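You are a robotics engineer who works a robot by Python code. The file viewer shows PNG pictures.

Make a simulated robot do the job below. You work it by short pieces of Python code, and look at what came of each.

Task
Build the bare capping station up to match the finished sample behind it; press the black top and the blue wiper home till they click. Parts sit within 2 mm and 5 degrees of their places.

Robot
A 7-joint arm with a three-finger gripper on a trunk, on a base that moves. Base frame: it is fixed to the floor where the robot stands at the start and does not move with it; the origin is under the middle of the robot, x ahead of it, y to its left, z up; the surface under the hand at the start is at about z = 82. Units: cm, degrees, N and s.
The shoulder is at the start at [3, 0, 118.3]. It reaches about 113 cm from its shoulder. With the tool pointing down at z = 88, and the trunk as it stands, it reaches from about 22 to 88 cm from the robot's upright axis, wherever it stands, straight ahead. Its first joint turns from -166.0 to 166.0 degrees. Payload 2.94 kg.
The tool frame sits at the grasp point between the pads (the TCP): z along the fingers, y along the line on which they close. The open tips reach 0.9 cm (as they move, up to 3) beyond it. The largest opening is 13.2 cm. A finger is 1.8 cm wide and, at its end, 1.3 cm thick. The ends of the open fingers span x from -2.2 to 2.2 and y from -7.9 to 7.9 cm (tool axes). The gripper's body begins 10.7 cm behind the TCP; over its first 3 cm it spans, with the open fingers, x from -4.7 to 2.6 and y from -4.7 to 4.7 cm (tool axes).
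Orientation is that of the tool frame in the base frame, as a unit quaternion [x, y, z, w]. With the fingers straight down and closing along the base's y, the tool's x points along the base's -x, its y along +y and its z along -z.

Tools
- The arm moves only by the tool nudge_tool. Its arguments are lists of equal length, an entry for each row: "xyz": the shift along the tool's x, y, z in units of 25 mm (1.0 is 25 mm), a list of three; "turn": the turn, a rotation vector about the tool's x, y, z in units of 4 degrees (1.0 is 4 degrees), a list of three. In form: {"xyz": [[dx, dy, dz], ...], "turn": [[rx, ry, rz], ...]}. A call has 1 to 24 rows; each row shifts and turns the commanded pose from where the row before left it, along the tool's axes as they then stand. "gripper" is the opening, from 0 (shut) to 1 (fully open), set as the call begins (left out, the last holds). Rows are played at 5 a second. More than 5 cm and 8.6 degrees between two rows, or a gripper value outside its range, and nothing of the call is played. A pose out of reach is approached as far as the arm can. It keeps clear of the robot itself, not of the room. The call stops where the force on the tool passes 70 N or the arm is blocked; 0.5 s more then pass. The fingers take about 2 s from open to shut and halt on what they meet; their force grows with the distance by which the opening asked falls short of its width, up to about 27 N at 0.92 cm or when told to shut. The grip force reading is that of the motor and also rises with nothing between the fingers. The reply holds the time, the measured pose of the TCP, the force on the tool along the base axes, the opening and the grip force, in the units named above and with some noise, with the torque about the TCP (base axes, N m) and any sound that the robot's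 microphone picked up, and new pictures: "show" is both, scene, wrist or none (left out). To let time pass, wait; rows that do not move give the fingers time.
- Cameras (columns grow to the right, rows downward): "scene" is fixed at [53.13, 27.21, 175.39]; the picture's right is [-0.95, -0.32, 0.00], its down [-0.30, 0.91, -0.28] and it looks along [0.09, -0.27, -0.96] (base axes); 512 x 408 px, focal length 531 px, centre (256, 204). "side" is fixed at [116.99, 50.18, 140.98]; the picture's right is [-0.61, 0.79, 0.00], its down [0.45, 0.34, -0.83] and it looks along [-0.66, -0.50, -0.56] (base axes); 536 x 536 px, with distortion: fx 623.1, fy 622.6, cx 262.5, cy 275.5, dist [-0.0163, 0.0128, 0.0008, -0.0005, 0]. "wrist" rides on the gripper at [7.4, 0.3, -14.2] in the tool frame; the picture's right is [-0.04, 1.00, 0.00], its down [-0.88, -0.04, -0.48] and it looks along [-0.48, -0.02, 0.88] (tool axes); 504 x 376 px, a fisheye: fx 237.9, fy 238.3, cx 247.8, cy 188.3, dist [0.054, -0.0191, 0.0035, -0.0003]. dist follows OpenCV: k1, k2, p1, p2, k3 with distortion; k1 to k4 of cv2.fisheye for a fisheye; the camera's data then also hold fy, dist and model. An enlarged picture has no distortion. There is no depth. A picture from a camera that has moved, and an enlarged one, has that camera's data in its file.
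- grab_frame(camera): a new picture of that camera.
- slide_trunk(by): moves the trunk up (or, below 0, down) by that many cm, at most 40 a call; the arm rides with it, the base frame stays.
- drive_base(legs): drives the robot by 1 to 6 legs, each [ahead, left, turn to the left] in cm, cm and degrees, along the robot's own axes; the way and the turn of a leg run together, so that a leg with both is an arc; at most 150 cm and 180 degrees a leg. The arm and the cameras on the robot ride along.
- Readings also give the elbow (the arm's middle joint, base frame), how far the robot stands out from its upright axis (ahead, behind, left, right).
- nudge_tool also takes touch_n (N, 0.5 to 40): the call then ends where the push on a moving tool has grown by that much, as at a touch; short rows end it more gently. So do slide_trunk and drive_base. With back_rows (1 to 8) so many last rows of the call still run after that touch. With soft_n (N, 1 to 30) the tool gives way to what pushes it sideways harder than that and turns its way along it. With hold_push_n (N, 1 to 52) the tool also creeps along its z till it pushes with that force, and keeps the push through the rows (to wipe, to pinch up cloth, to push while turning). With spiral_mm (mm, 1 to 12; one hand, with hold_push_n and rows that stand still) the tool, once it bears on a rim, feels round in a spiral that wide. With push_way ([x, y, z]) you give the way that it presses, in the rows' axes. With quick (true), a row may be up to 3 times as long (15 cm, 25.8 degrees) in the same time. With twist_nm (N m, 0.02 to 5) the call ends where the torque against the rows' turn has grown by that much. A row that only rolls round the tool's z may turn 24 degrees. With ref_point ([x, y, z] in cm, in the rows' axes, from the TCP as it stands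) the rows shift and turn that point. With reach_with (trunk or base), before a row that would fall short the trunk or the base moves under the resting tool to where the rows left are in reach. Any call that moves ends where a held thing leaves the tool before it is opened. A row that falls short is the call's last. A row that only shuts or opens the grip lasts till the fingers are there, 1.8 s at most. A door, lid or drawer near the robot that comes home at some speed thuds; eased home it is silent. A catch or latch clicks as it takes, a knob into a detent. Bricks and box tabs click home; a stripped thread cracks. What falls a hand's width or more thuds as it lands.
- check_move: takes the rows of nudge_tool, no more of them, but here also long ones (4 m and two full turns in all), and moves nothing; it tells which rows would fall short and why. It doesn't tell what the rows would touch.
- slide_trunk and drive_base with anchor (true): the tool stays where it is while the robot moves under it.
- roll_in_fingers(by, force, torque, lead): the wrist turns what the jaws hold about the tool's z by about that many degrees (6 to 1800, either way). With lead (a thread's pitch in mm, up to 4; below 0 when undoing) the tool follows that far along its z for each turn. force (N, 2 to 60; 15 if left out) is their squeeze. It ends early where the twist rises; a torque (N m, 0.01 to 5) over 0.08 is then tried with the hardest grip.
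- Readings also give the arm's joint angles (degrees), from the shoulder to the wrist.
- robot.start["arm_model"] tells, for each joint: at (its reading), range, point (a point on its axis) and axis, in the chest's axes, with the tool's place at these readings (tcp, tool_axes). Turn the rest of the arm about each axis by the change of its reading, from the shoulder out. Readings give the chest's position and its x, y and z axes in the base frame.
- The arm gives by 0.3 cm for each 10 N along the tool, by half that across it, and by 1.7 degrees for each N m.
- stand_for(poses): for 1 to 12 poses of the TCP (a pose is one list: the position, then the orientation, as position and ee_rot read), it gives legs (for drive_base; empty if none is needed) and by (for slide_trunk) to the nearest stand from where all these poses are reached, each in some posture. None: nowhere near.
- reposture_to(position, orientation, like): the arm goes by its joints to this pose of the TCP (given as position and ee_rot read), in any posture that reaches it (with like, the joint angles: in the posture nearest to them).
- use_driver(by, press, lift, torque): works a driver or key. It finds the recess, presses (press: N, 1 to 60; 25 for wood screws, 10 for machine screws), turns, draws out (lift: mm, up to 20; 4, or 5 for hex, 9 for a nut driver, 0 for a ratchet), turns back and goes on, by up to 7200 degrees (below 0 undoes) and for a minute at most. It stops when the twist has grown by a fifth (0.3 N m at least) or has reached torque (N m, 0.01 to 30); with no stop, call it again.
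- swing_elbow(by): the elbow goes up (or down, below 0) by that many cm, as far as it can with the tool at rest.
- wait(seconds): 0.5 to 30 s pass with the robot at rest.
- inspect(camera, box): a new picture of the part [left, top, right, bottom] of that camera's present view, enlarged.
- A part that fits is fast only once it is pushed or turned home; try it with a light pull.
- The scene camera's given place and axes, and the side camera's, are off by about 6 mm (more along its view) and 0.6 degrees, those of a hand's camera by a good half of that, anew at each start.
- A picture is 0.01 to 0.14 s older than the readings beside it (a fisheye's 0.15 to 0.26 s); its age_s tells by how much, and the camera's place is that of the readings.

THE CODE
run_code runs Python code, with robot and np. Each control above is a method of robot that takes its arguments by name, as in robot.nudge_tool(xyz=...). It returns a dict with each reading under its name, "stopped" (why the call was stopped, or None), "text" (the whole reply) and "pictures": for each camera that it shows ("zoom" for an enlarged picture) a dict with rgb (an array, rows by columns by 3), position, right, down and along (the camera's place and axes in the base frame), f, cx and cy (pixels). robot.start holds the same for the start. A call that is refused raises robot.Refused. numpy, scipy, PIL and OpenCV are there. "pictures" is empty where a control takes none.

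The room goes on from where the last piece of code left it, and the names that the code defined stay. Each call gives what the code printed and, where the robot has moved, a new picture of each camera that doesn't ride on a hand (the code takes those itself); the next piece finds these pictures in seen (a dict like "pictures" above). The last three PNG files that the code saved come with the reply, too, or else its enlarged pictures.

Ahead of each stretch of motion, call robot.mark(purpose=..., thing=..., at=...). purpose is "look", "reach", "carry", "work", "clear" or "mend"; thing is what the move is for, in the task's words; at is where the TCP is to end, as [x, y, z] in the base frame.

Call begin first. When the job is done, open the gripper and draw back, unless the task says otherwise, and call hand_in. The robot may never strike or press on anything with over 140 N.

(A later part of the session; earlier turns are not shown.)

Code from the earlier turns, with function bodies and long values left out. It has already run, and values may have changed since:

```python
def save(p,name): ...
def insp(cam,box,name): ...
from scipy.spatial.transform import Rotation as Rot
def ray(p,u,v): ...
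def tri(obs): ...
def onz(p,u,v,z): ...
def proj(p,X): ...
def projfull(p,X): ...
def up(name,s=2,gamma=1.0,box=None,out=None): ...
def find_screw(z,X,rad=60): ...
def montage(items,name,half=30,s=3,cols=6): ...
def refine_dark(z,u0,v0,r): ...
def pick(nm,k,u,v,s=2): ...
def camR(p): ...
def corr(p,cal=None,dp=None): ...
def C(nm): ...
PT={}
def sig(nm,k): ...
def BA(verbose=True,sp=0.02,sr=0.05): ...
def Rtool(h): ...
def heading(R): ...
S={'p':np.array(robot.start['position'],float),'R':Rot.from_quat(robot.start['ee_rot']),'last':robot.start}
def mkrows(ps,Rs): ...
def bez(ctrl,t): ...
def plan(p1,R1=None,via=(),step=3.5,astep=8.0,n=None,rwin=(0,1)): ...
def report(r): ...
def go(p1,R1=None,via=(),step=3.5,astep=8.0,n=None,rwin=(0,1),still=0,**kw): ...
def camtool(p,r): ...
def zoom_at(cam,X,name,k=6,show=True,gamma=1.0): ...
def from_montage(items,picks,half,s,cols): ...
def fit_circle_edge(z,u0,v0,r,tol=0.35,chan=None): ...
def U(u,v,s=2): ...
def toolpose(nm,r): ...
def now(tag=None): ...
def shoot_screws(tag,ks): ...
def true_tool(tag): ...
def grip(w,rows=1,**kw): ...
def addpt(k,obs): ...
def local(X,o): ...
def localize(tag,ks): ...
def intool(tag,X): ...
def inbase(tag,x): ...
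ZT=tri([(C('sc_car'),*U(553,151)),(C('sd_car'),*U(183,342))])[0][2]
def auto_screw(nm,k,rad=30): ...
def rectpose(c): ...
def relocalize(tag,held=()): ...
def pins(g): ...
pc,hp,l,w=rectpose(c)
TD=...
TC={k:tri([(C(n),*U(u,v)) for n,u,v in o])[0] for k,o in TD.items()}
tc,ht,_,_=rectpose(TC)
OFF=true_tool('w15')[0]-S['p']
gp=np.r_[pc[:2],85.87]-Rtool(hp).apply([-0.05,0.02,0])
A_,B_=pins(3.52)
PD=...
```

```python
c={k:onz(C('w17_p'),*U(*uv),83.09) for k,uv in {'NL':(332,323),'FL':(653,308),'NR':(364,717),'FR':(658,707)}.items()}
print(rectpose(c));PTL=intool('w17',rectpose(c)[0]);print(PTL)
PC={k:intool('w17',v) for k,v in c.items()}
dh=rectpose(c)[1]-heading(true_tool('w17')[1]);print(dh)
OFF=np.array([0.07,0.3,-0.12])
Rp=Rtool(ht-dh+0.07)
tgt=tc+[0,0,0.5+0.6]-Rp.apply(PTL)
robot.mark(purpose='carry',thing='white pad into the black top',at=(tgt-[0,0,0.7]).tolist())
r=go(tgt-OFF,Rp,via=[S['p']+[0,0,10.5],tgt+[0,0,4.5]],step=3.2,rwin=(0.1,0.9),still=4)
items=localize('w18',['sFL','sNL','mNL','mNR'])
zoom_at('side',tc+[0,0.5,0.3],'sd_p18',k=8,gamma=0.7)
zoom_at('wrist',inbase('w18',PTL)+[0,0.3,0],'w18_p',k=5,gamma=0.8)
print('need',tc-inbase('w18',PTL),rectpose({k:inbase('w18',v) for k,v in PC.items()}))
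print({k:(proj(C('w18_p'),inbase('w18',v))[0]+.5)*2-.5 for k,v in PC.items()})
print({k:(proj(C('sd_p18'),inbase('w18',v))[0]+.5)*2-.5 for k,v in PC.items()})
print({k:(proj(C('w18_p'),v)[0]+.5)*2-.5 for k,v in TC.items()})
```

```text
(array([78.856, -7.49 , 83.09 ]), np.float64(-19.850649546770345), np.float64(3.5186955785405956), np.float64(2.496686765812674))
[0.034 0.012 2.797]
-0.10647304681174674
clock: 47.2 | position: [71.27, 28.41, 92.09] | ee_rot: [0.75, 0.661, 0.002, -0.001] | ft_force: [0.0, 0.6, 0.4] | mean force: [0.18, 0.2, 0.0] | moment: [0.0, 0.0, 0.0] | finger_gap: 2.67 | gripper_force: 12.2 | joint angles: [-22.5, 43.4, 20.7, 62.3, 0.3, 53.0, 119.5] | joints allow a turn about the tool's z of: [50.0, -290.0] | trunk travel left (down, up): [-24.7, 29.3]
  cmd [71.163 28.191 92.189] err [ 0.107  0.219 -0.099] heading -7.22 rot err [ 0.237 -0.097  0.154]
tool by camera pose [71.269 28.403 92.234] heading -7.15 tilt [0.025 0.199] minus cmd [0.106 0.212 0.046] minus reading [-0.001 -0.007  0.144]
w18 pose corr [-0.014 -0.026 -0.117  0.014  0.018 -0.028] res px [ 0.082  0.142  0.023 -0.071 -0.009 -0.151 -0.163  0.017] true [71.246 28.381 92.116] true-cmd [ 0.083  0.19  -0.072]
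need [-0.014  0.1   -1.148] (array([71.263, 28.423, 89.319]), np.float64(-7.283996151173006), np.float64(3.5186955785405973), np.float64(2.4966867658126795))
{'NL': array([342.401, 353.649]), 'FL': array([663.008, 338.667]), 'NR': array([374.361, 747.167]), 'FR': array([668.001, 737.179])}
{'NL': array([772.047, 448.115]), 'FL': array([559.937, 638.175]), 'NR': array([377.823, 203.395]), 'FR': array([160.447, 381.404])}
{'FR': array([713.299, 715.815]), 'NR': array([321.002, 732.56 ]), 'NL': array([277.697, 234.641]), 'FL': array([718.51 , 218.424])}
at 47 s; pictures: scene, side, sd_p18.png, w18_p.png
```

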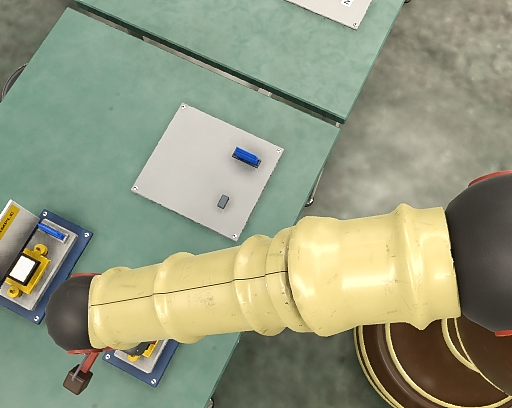

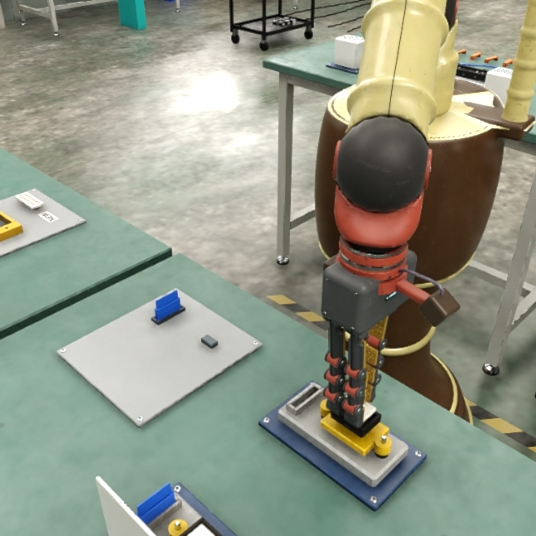

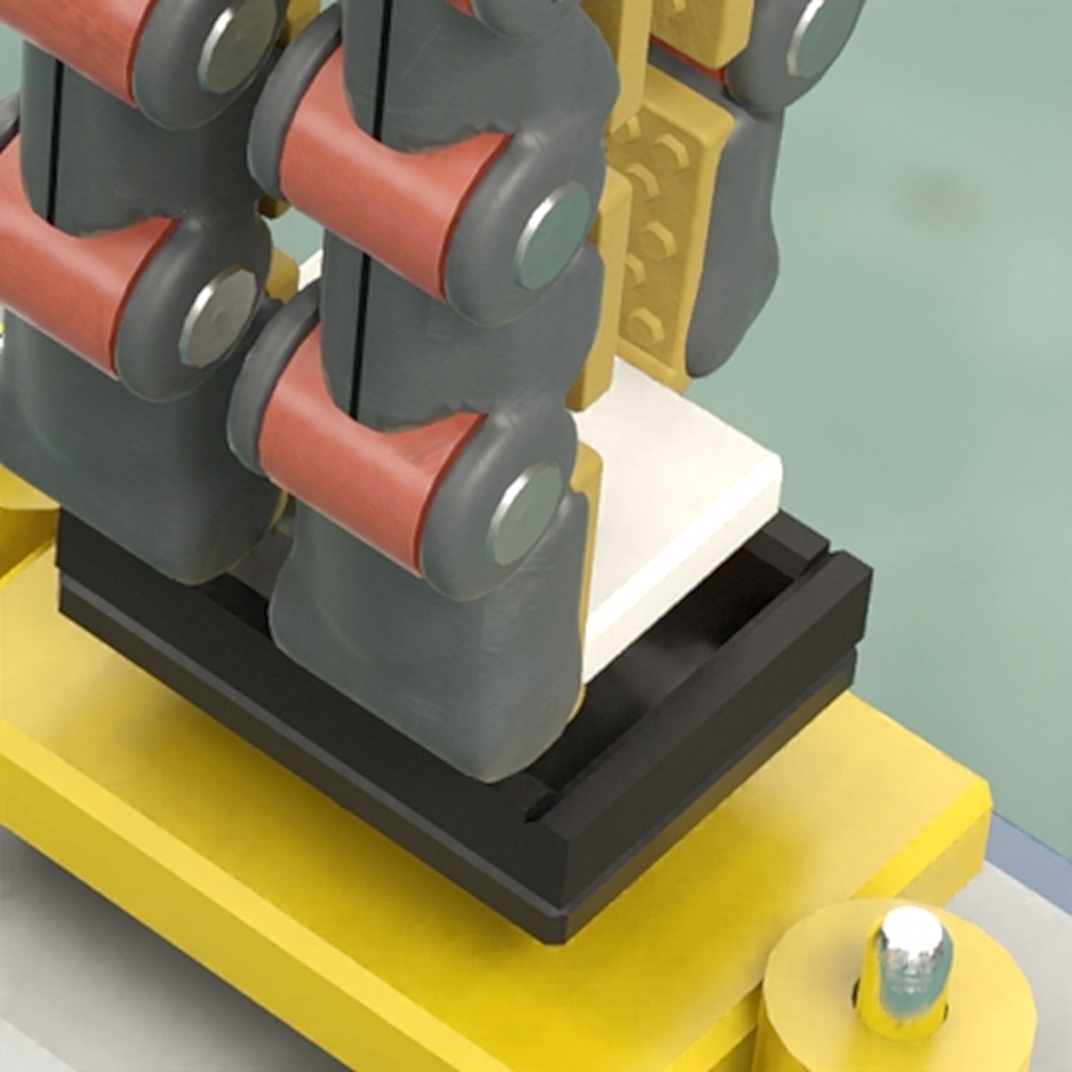

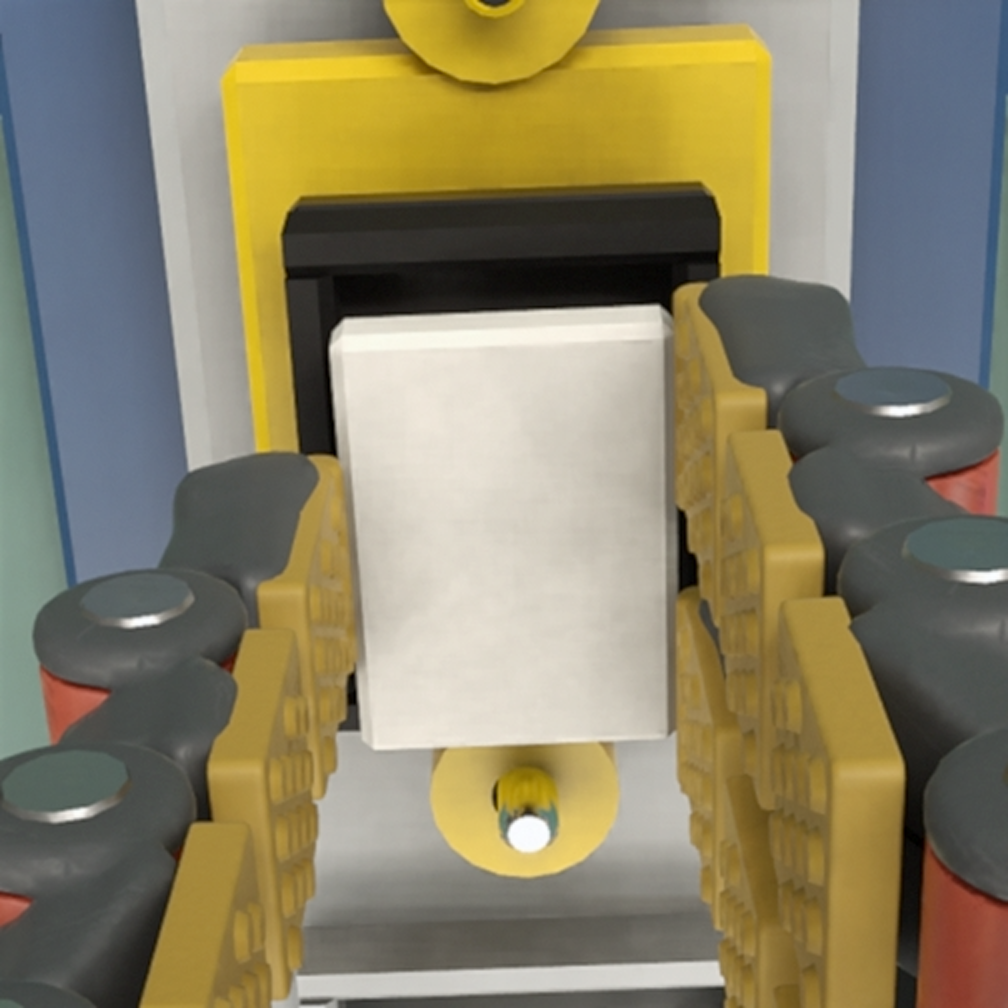

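```python
tc=tc+[0.02,0,0]
p1=S['p']+[0.01,0.10,-0.70]
r=go(p1,Rot.from_rotvec([0,0,np.radians(-0.25)])*S['R'],via=[p1+[0,0,0.7],p1+[0,0,0.65]],step=0.2,rwin=(0,0.4),touch_n=4,still=3)
items=localize('w19',['sFL','sNL','mNL','mNR'])
zoom_at('side',tc+[0,0.5,0.3],'sd_p19',k=8,gamma=0.7)
zoom_at('wrist',inbase('w19',PTL)+[0,0.3,0],'w19_p',k=6,gamma=0.6)
print('need',tc-inbase('w19',PTL),rectpose({k:inbase('w19',v) for k,v in PC.items()}))
print({k:(proj(C('w19_p'),inbase('w19',v))[0]+.5)*2-.5 for k,v in PC.items()})
```

```text
clock: 49.4 | position: [71.21, 28.59, 91.36] | ee_rot: [0.753, 0.658, 0.0, 0.004] | ft_force: [0.5, 0.6, 0.0] | mean force: [0.48, -0.15, 0.06] | moment: [0.01, -0.02, 0.04] | finger_gap: 2.67 | gripper_force: 11.5 | joint angles: [-22.8, 43.9, 20.8, 62.2, -0.4, 52.6, 120.8] | joints allow a turn about the tool's z of: [50.0, -290.0] | trunk travel left (down, up): [-24.7, 29.3]
  cmd [71.173 28.291 91.489] err [ 0.037  0.299 -0.129] heading -7.7 rot err [-0.345 -0.302 -0.082]
tool by camera pose [71.133 28.543 91.438] heading -7.79 tilt [ 0.252 -0.341] minus cmd [-0.04   0.252 -0.05 ] minus reading [-0.077 -0.047  0.078]
w19 pose corr [ 0.031  0.002 -0.041  0.015  0.017  0.116] res px [ 0.084  0.123 -0.132  0.063 -0.069 -0.051  0.167 -0.276] true [71.176 28.546 91.396] true-cmd [ 0.003  0.255 -0.093]
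need [ 0.066 -0.039 -0.427] (array([71.204, 28.562, 88.599]), np.float64(-7.780392833319592), np.float64(3.5186955785405947), np.float64(2.496686765812671))
{'NL': array([301.881, 311.257]), 'FL': array([691.073, 293.07 ]), 'NR': array([340.684, 788.955]), 'FR': array([697.14 , 776.831])}
at 49 s; pictures: scene, side, sd_p19.png, w19_p.png
```

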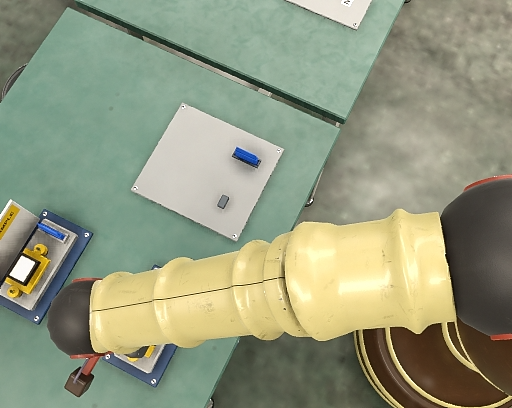

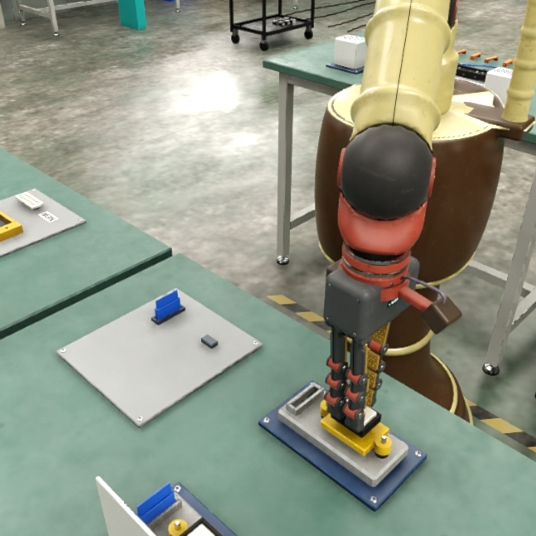

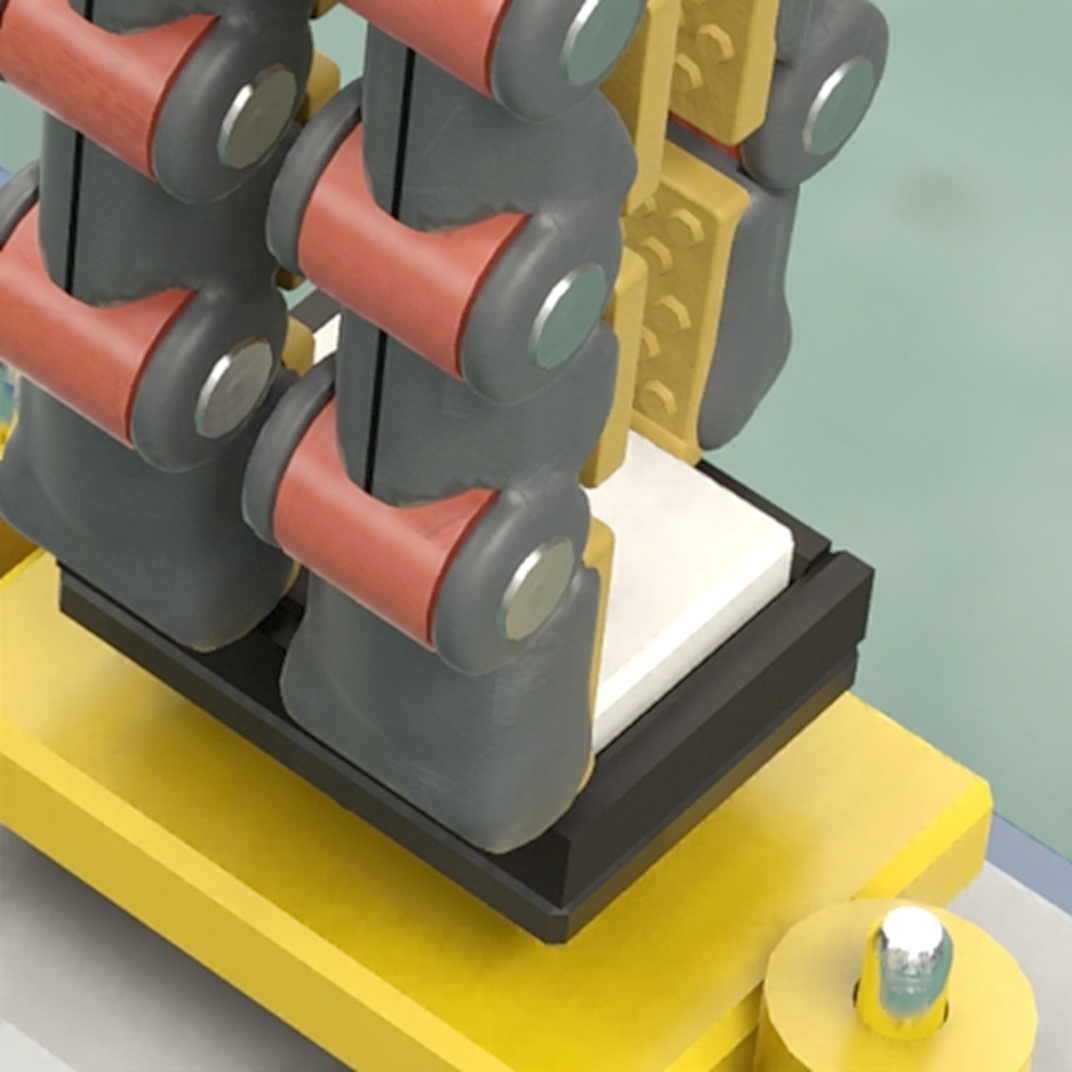

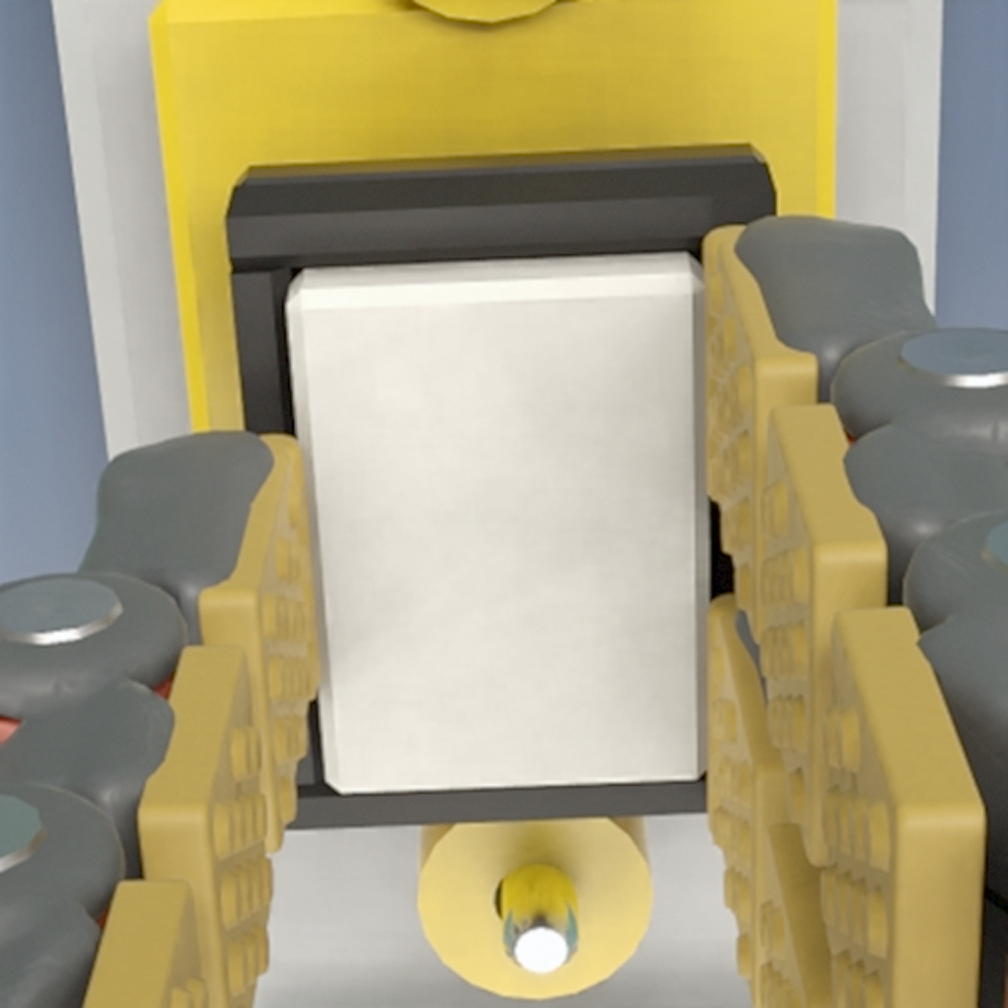

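```python
r=go(S['p']+[0.04,-0.025,-0.12],n=1,touch_n=5,still=1)
robot.mark(purpose='clear',thing='white pad',at=true_tool('w19')[0].tolist())
r=grip(3.3,3)
items=localize('w20',['sFL','sNL','mNL','mNR'])
zoom_at('side',tc+[0,0.5,0.3],'sd_p20',k=8,gamma=0.7)
zoom_at('wrist',tc+[0,0.3,0],'w20_p',k=6,gamma=0.7)
```

```text
clock: 50.0 | position: [71.2, 28.62, 91.29] | ee_rot: [0.754, 0.657, 0.0, 0.003] | ft_force: [-0.3, -0.4, 0.3] | moment: [0.02, 0.0, 0.0] | finger_gap: 2.67 | gripper_force: 11.9 | joint angles: [-22.7, 44.1, 20.8, 61.9, -0.3, 52.7, 120.7] | joints allow a turn about the tool's z of: [50.0, -290.0] | trunk travel left (down, up): [-24.7, 29.3]
  cmd [71.213 28.266 91.369] err [-0.013  0.354 -0.079] heading -7.86 rot err [-0.259 -0.226 -0.243]
clock: 51.6 | position: [71.22, 28.57, 91.28] | ee_rot: [0.754, 0.657, -0.001, 0.003] | ft_force: [2.2, -1.1, 1.9] | mean force: [0.57, -0.15, 1.4] | moment: [-0.05, -0.06, -0.03] | finger_gap: 3.26 | gripper_force: 1.1 | joint angles: [-22.8, 44.1, 20.8, 62.0, -0.5, 52.7, 120.9] | joints allow a turn about the tool's z of: [50.0, -290.0] | trunk travel left (down, up): [-24.7, 29.3]
  cmd [71.213 28.266 91.369] err [ 0.007  0.304 -0.089] heading -7.86 rot err [-0.334 -0.14  -0.243]
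tool by camera pose [71.213 28.372 91.347] heading -7.75 tilt [ 0.111 -0.464] minus cmd [-0.     0.106 -0.022] minus reading [-0.007 -0.198  0.067]
w20 pose corr [ 0.031  0.087  0.009  0.036 -0.011  0.023] res px [-0.043 -0.001  0.004  0.051  0.167 -0.032 -0.079 -0.102] true [71.249 28.468 91.351] true-cmd [ 0.036  0.202 -0.018]
at 52 s; pictures: scene, side, sd_p20.png, w20_p.png
```

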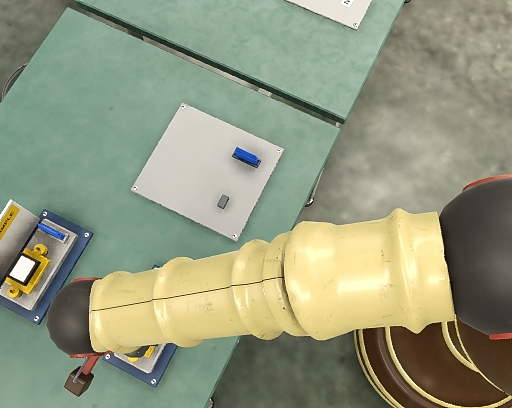

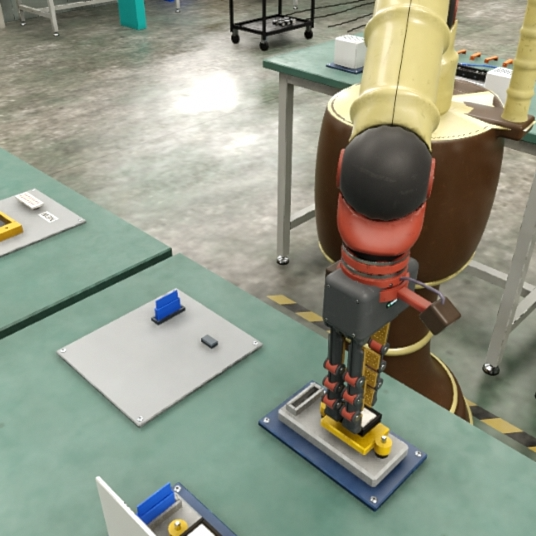

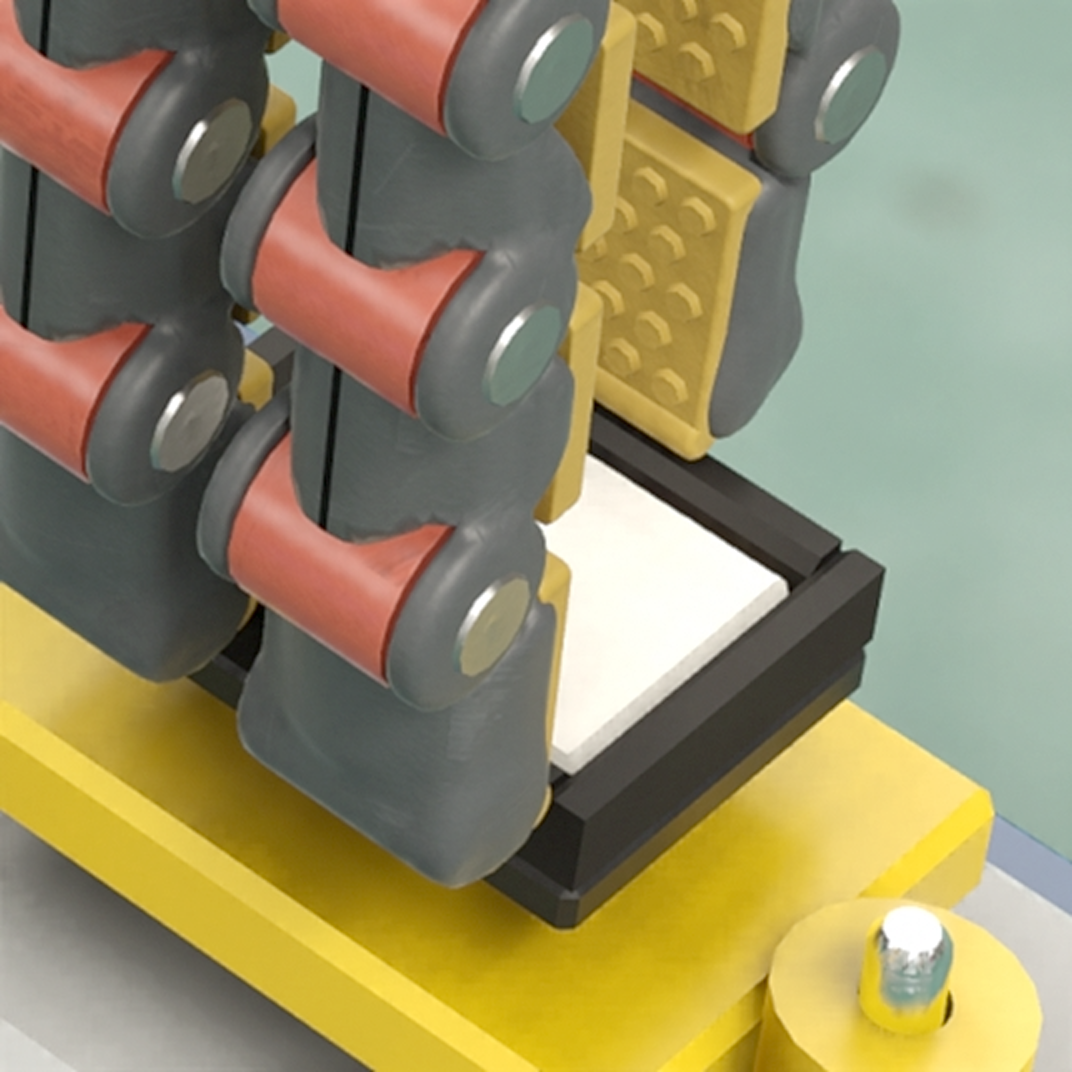

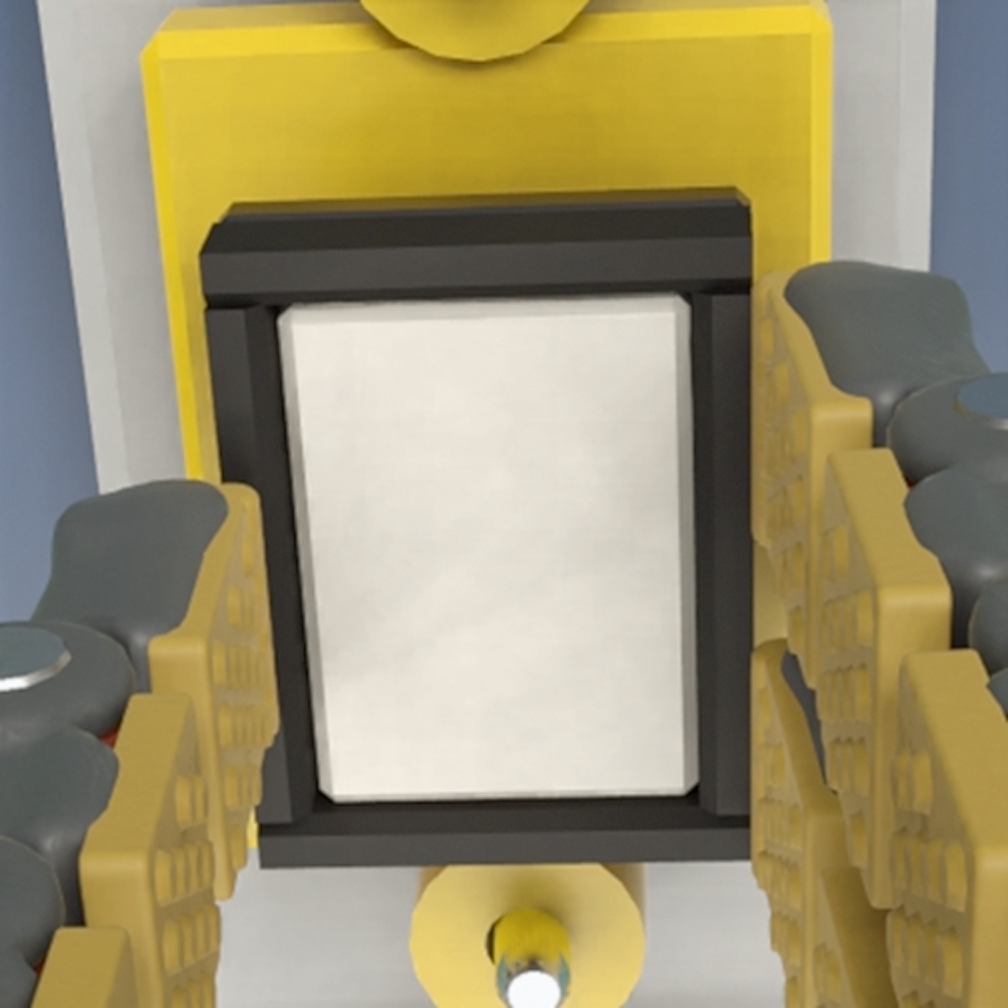

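```python
zoom_at('scene',[66.1,-6.9,84.5],'sc_wp',k=10,gamma=0.7)
zoom_at('side',[66.1,-6.9,84.3],'sd_wp',k=10,gamma=0.7)
print(PT['wipeF'])
```

```text
[68.125 -7.134 86.281]
at 52 s; pictures: sc_wp.png, sd_wp.png
```

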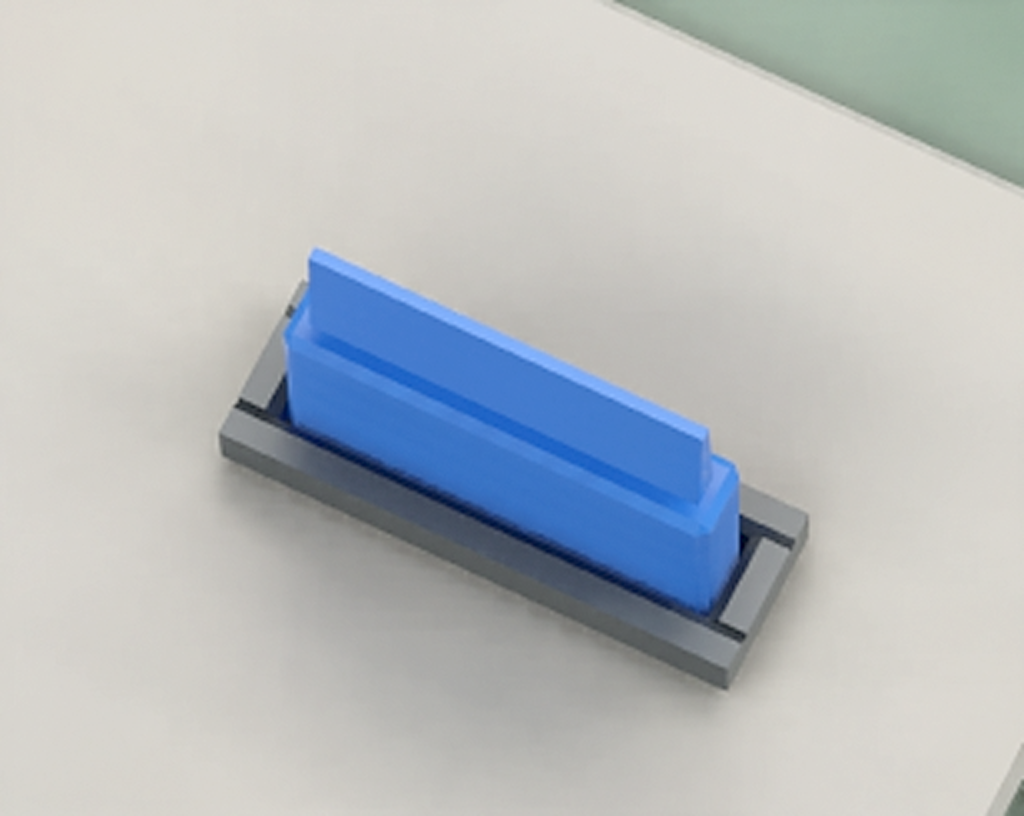

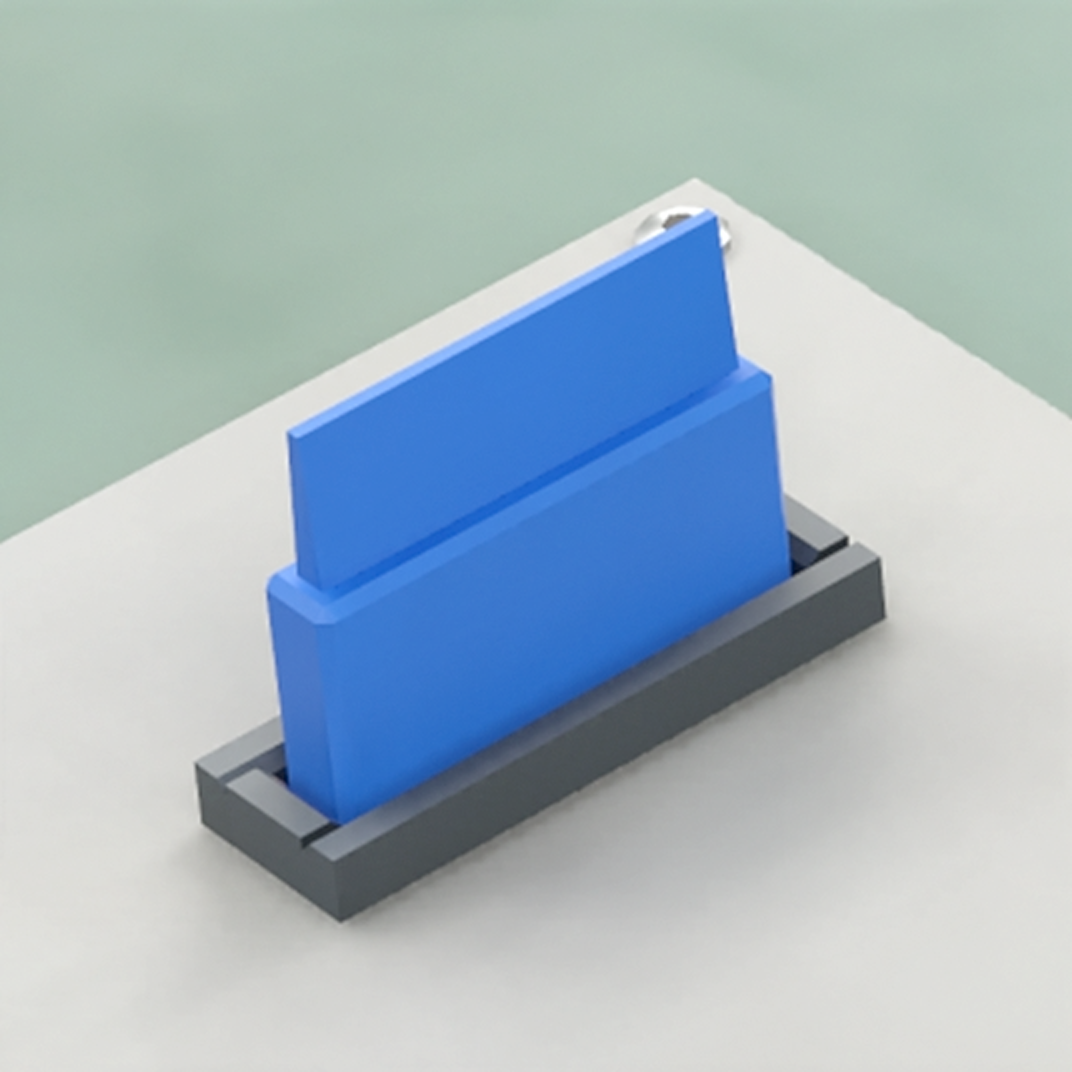

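```python
W={k:tri([(C('sc_wp'),*U(*a_)),(C('sd_wp'),*U(*b_))]) for k,(a_,b_) in {'F':((313,253),(292,435)),'N':((706,433),(713,214)),'bF':((300,332),(326,602)),'bN':((703,517),(757,373))}.items()};print(W)
wc=(W['F'][0]+W['N'][0])/2;d=W['F'][0]-W['N'][0];hw=np.degrees(np.arctan2(d[1],d[0]))+90;print(wc,hw,np.linalg.norm(d))
gw=np.r_[wc[:2],ZT+1.35+3.0]
OFF=np.array([0.05,0.17,-0.05])
hov=gw-OFF+[0,0,3.2]
ps,Rs,xyz,turn=plan(hov,Rtool(hw),via=[S['p']+[0,0,6],hov+[0,0,7]],step=3.3,rwin=(0.06,0.97))
print(len(xyz),robot.check_move(xyz=xyz,turn=turn)['text'])
robot.mark(purpose='reach',thing='blue wiper',at=gw.tolist())
r=go(hov,Rtool(hw),via=[S['p']+[0,0,6],hov+[0,0,7]],step=3.3,rwin=(0.06,0.97),still=3)
items=localize('w21',['tFL','tNL','tFR','tNR']);up('wfull')
zoom_at('side',wc+[0,0,0],'sd_w21',k=6,gamma=0.8)
zoom_at('wrist',wc-[0,0,1],'w21_w',k=4,gamma=0.8)
```

```text
{'F': (array([68.122, -7.14 , 86.253]), array([0.004, 0.004])), 'N': (array([64.163, -6.622, 86.256]), array([0.013, 0.013])), 'bF': (array([68.208, -6.89 , 84.858]), array([0.001, 0.001])), 'bN': (array([64.102, -6.369, 84.825]), array([0.015, 0.015]))}
[66.142 -6.881 86.255] 82.53698192366784 3.9922725626558457
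15 every row is in reach
clock: 55.4 | position: [65.96, -6.77, 89.82] | ee_rot: [0.067, 0.998, 0.001, 0.002] | ft_force: [0.5, 0.4, 0.5] | mean force: [-0.09, -0.06, 0.13] | moment: [0.01, 0.0, 0.01] | finger_gap: 3.24 | gripper_force: 0.0 | joint angles: [6.3, 29.7, 29.6, 79.6, 0.2, 40.6, 1.2] | joints allow a turn about the tool's z of: [170.0, -170.0] | trunk travel left (down, up): [-24.7, 29.3]
  cmd [66.092 -7.051 90.082] err [-0.132  0.281 -0.262] heading 82.32 rot err [ 0.099 -0.236 -0.218]
tool by camera pose [66.146 -6.852 90.149] heading 82.43 tilt [0.237 0.073] minus cmd [0.054 0.198 0.067] minus reading [ 0.186 -0.082  0.329]
w21 pose corr [-0.274 -0.077 -0.202 -0.09   0.107 -0.02 ] res px [-0.071 -0.641  0.094  0.249 -0.063  0.291 -0.023 -0.134] true [65.845 -6.955 89.934] true-cmd [-0.247  0.096 -0.147]
at 55 s; pictures: scene, side, wfull.png, sd_w21.png, w21_w.png
```

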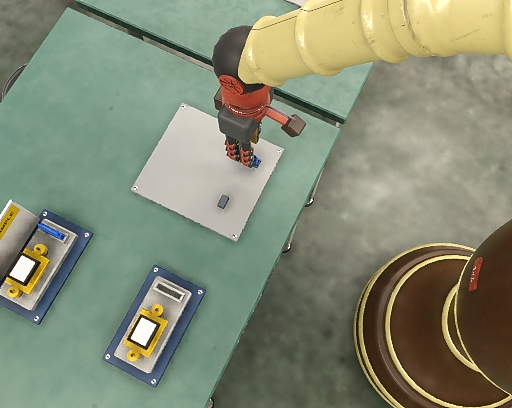

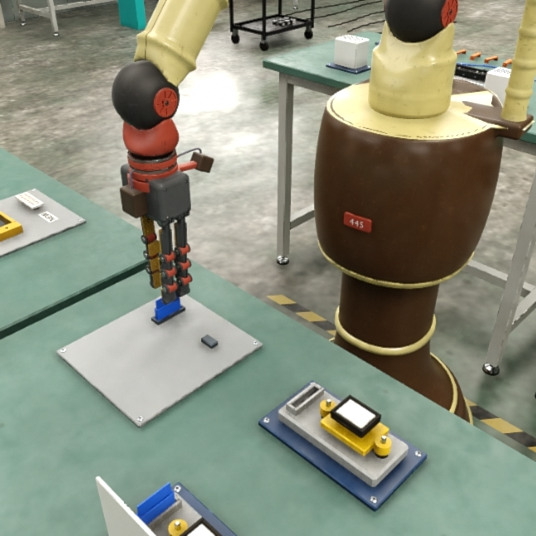

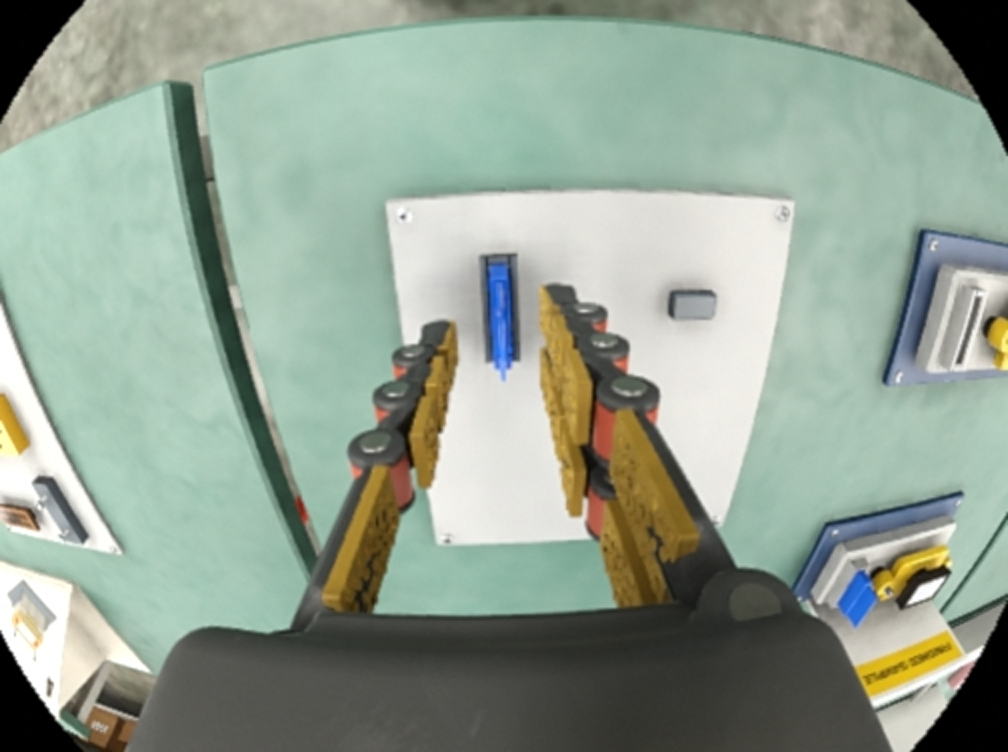

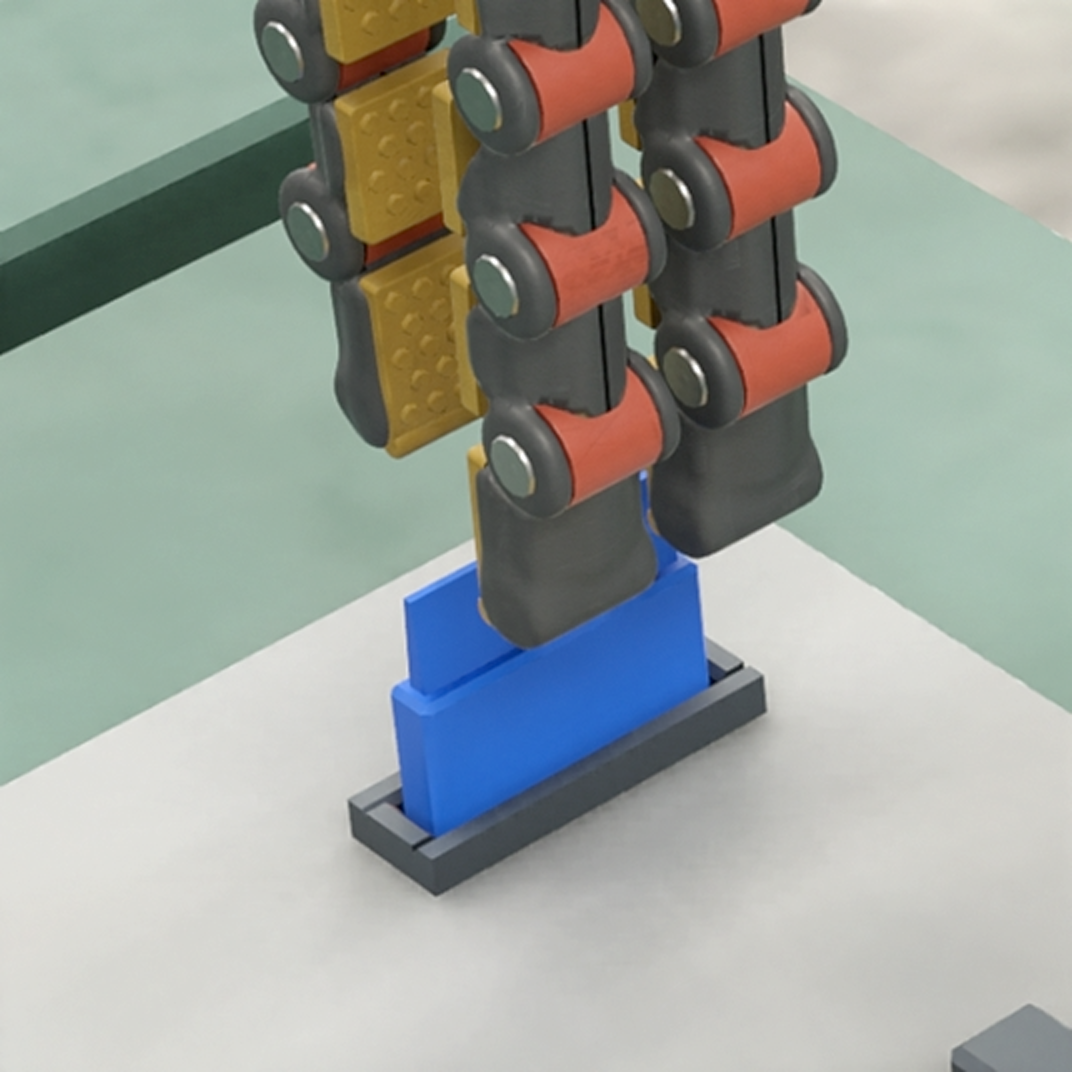

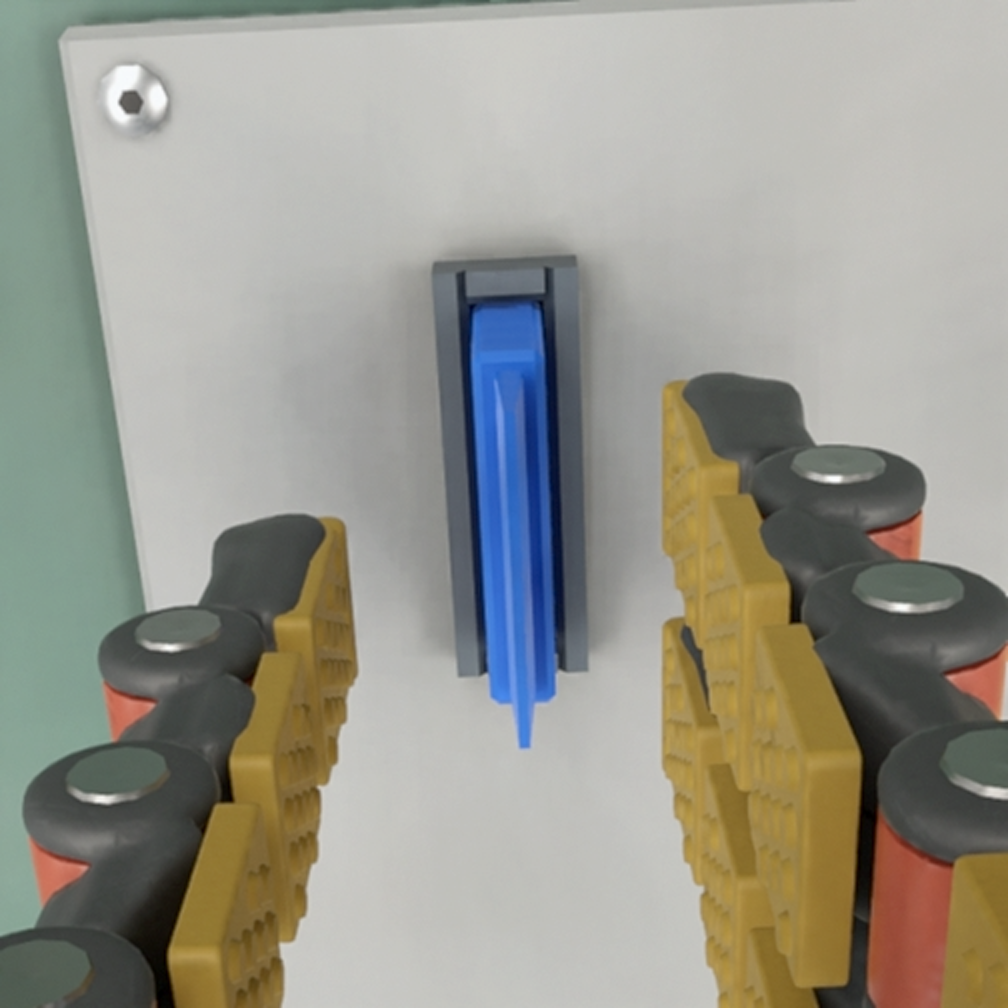

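```python
print(onz(C('w21_w'),*U(524,747),wc[2]),W['F'][0])
OFF=true_tool('w21')[0]-S['p']
gw=np.r_[wc[:2],86.66]-Rtool(hw).apply([-0.03,0.02,0])
r=go(gw-OFF,step=1.0,touch_n=6,gripper=1.9/13.22,still=2)
items=localize('w22',['tFL','tNL','tFR','tNR'])
print('wiper top in tool',intool('w22',wc))
zoom_at('side',wc+[0,0,-1],'sd_w22',k=7,gamma=0.8)
zoom_at('wrist',wc-[0.7,0,1],'w22_w',k=4,gamma=0.8)
```

```text
[68.135 -7.137 86.255] [68.122 -7.14  86.253]
clock: 57.5 | position: [66.42, -6.79, 86.63] | ee_rot: [0.067, 0.998, 0.0, 0.001] | ft_force: [0.0, 0.8, 0.2] | mean force: [0.53, -0.01, 0.32] | moment: [-0.03, 0.03, -0.03] | finger_gap: 1.86 | gripper_force: 0.1 | joint angles: [6.3, 32.8, 30.4, 78.0, 0.1, 38.5, 1.3] | joints allow a turn about the tool's z of: [170.0, -170.0] | trunk travel left (down, up): [-24.7, 29.3]
  cmd [66.357 -6.993 86.807] err [ 0.063  0.203 -0.177] heading 82.32 rot err [-0.007 -0.114 -0.218]
tool by camera pose [66.379 -6.778 86.737] heading 82.41 tilt [ 0.049 -0.017] minus cmd [ 0.022  0.215 -0.071] minus reading [-0.041  0.012  0.107]
w22 pose corr [-0.074 -0.111  0.04  -0.042  0.039 -0.036] res px [ 0.116 -0.393  0.104  0.245 -0.214  0.12  -0.034 -0.046] true [66.294 -6.904 86.773] true-cmd [-0.063  0.089 -0.034]
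wiper top in tool [0.154 0.003 0.518]
at 58 s; pictures: scene, side, sd_w22.png, w22_w.png
```

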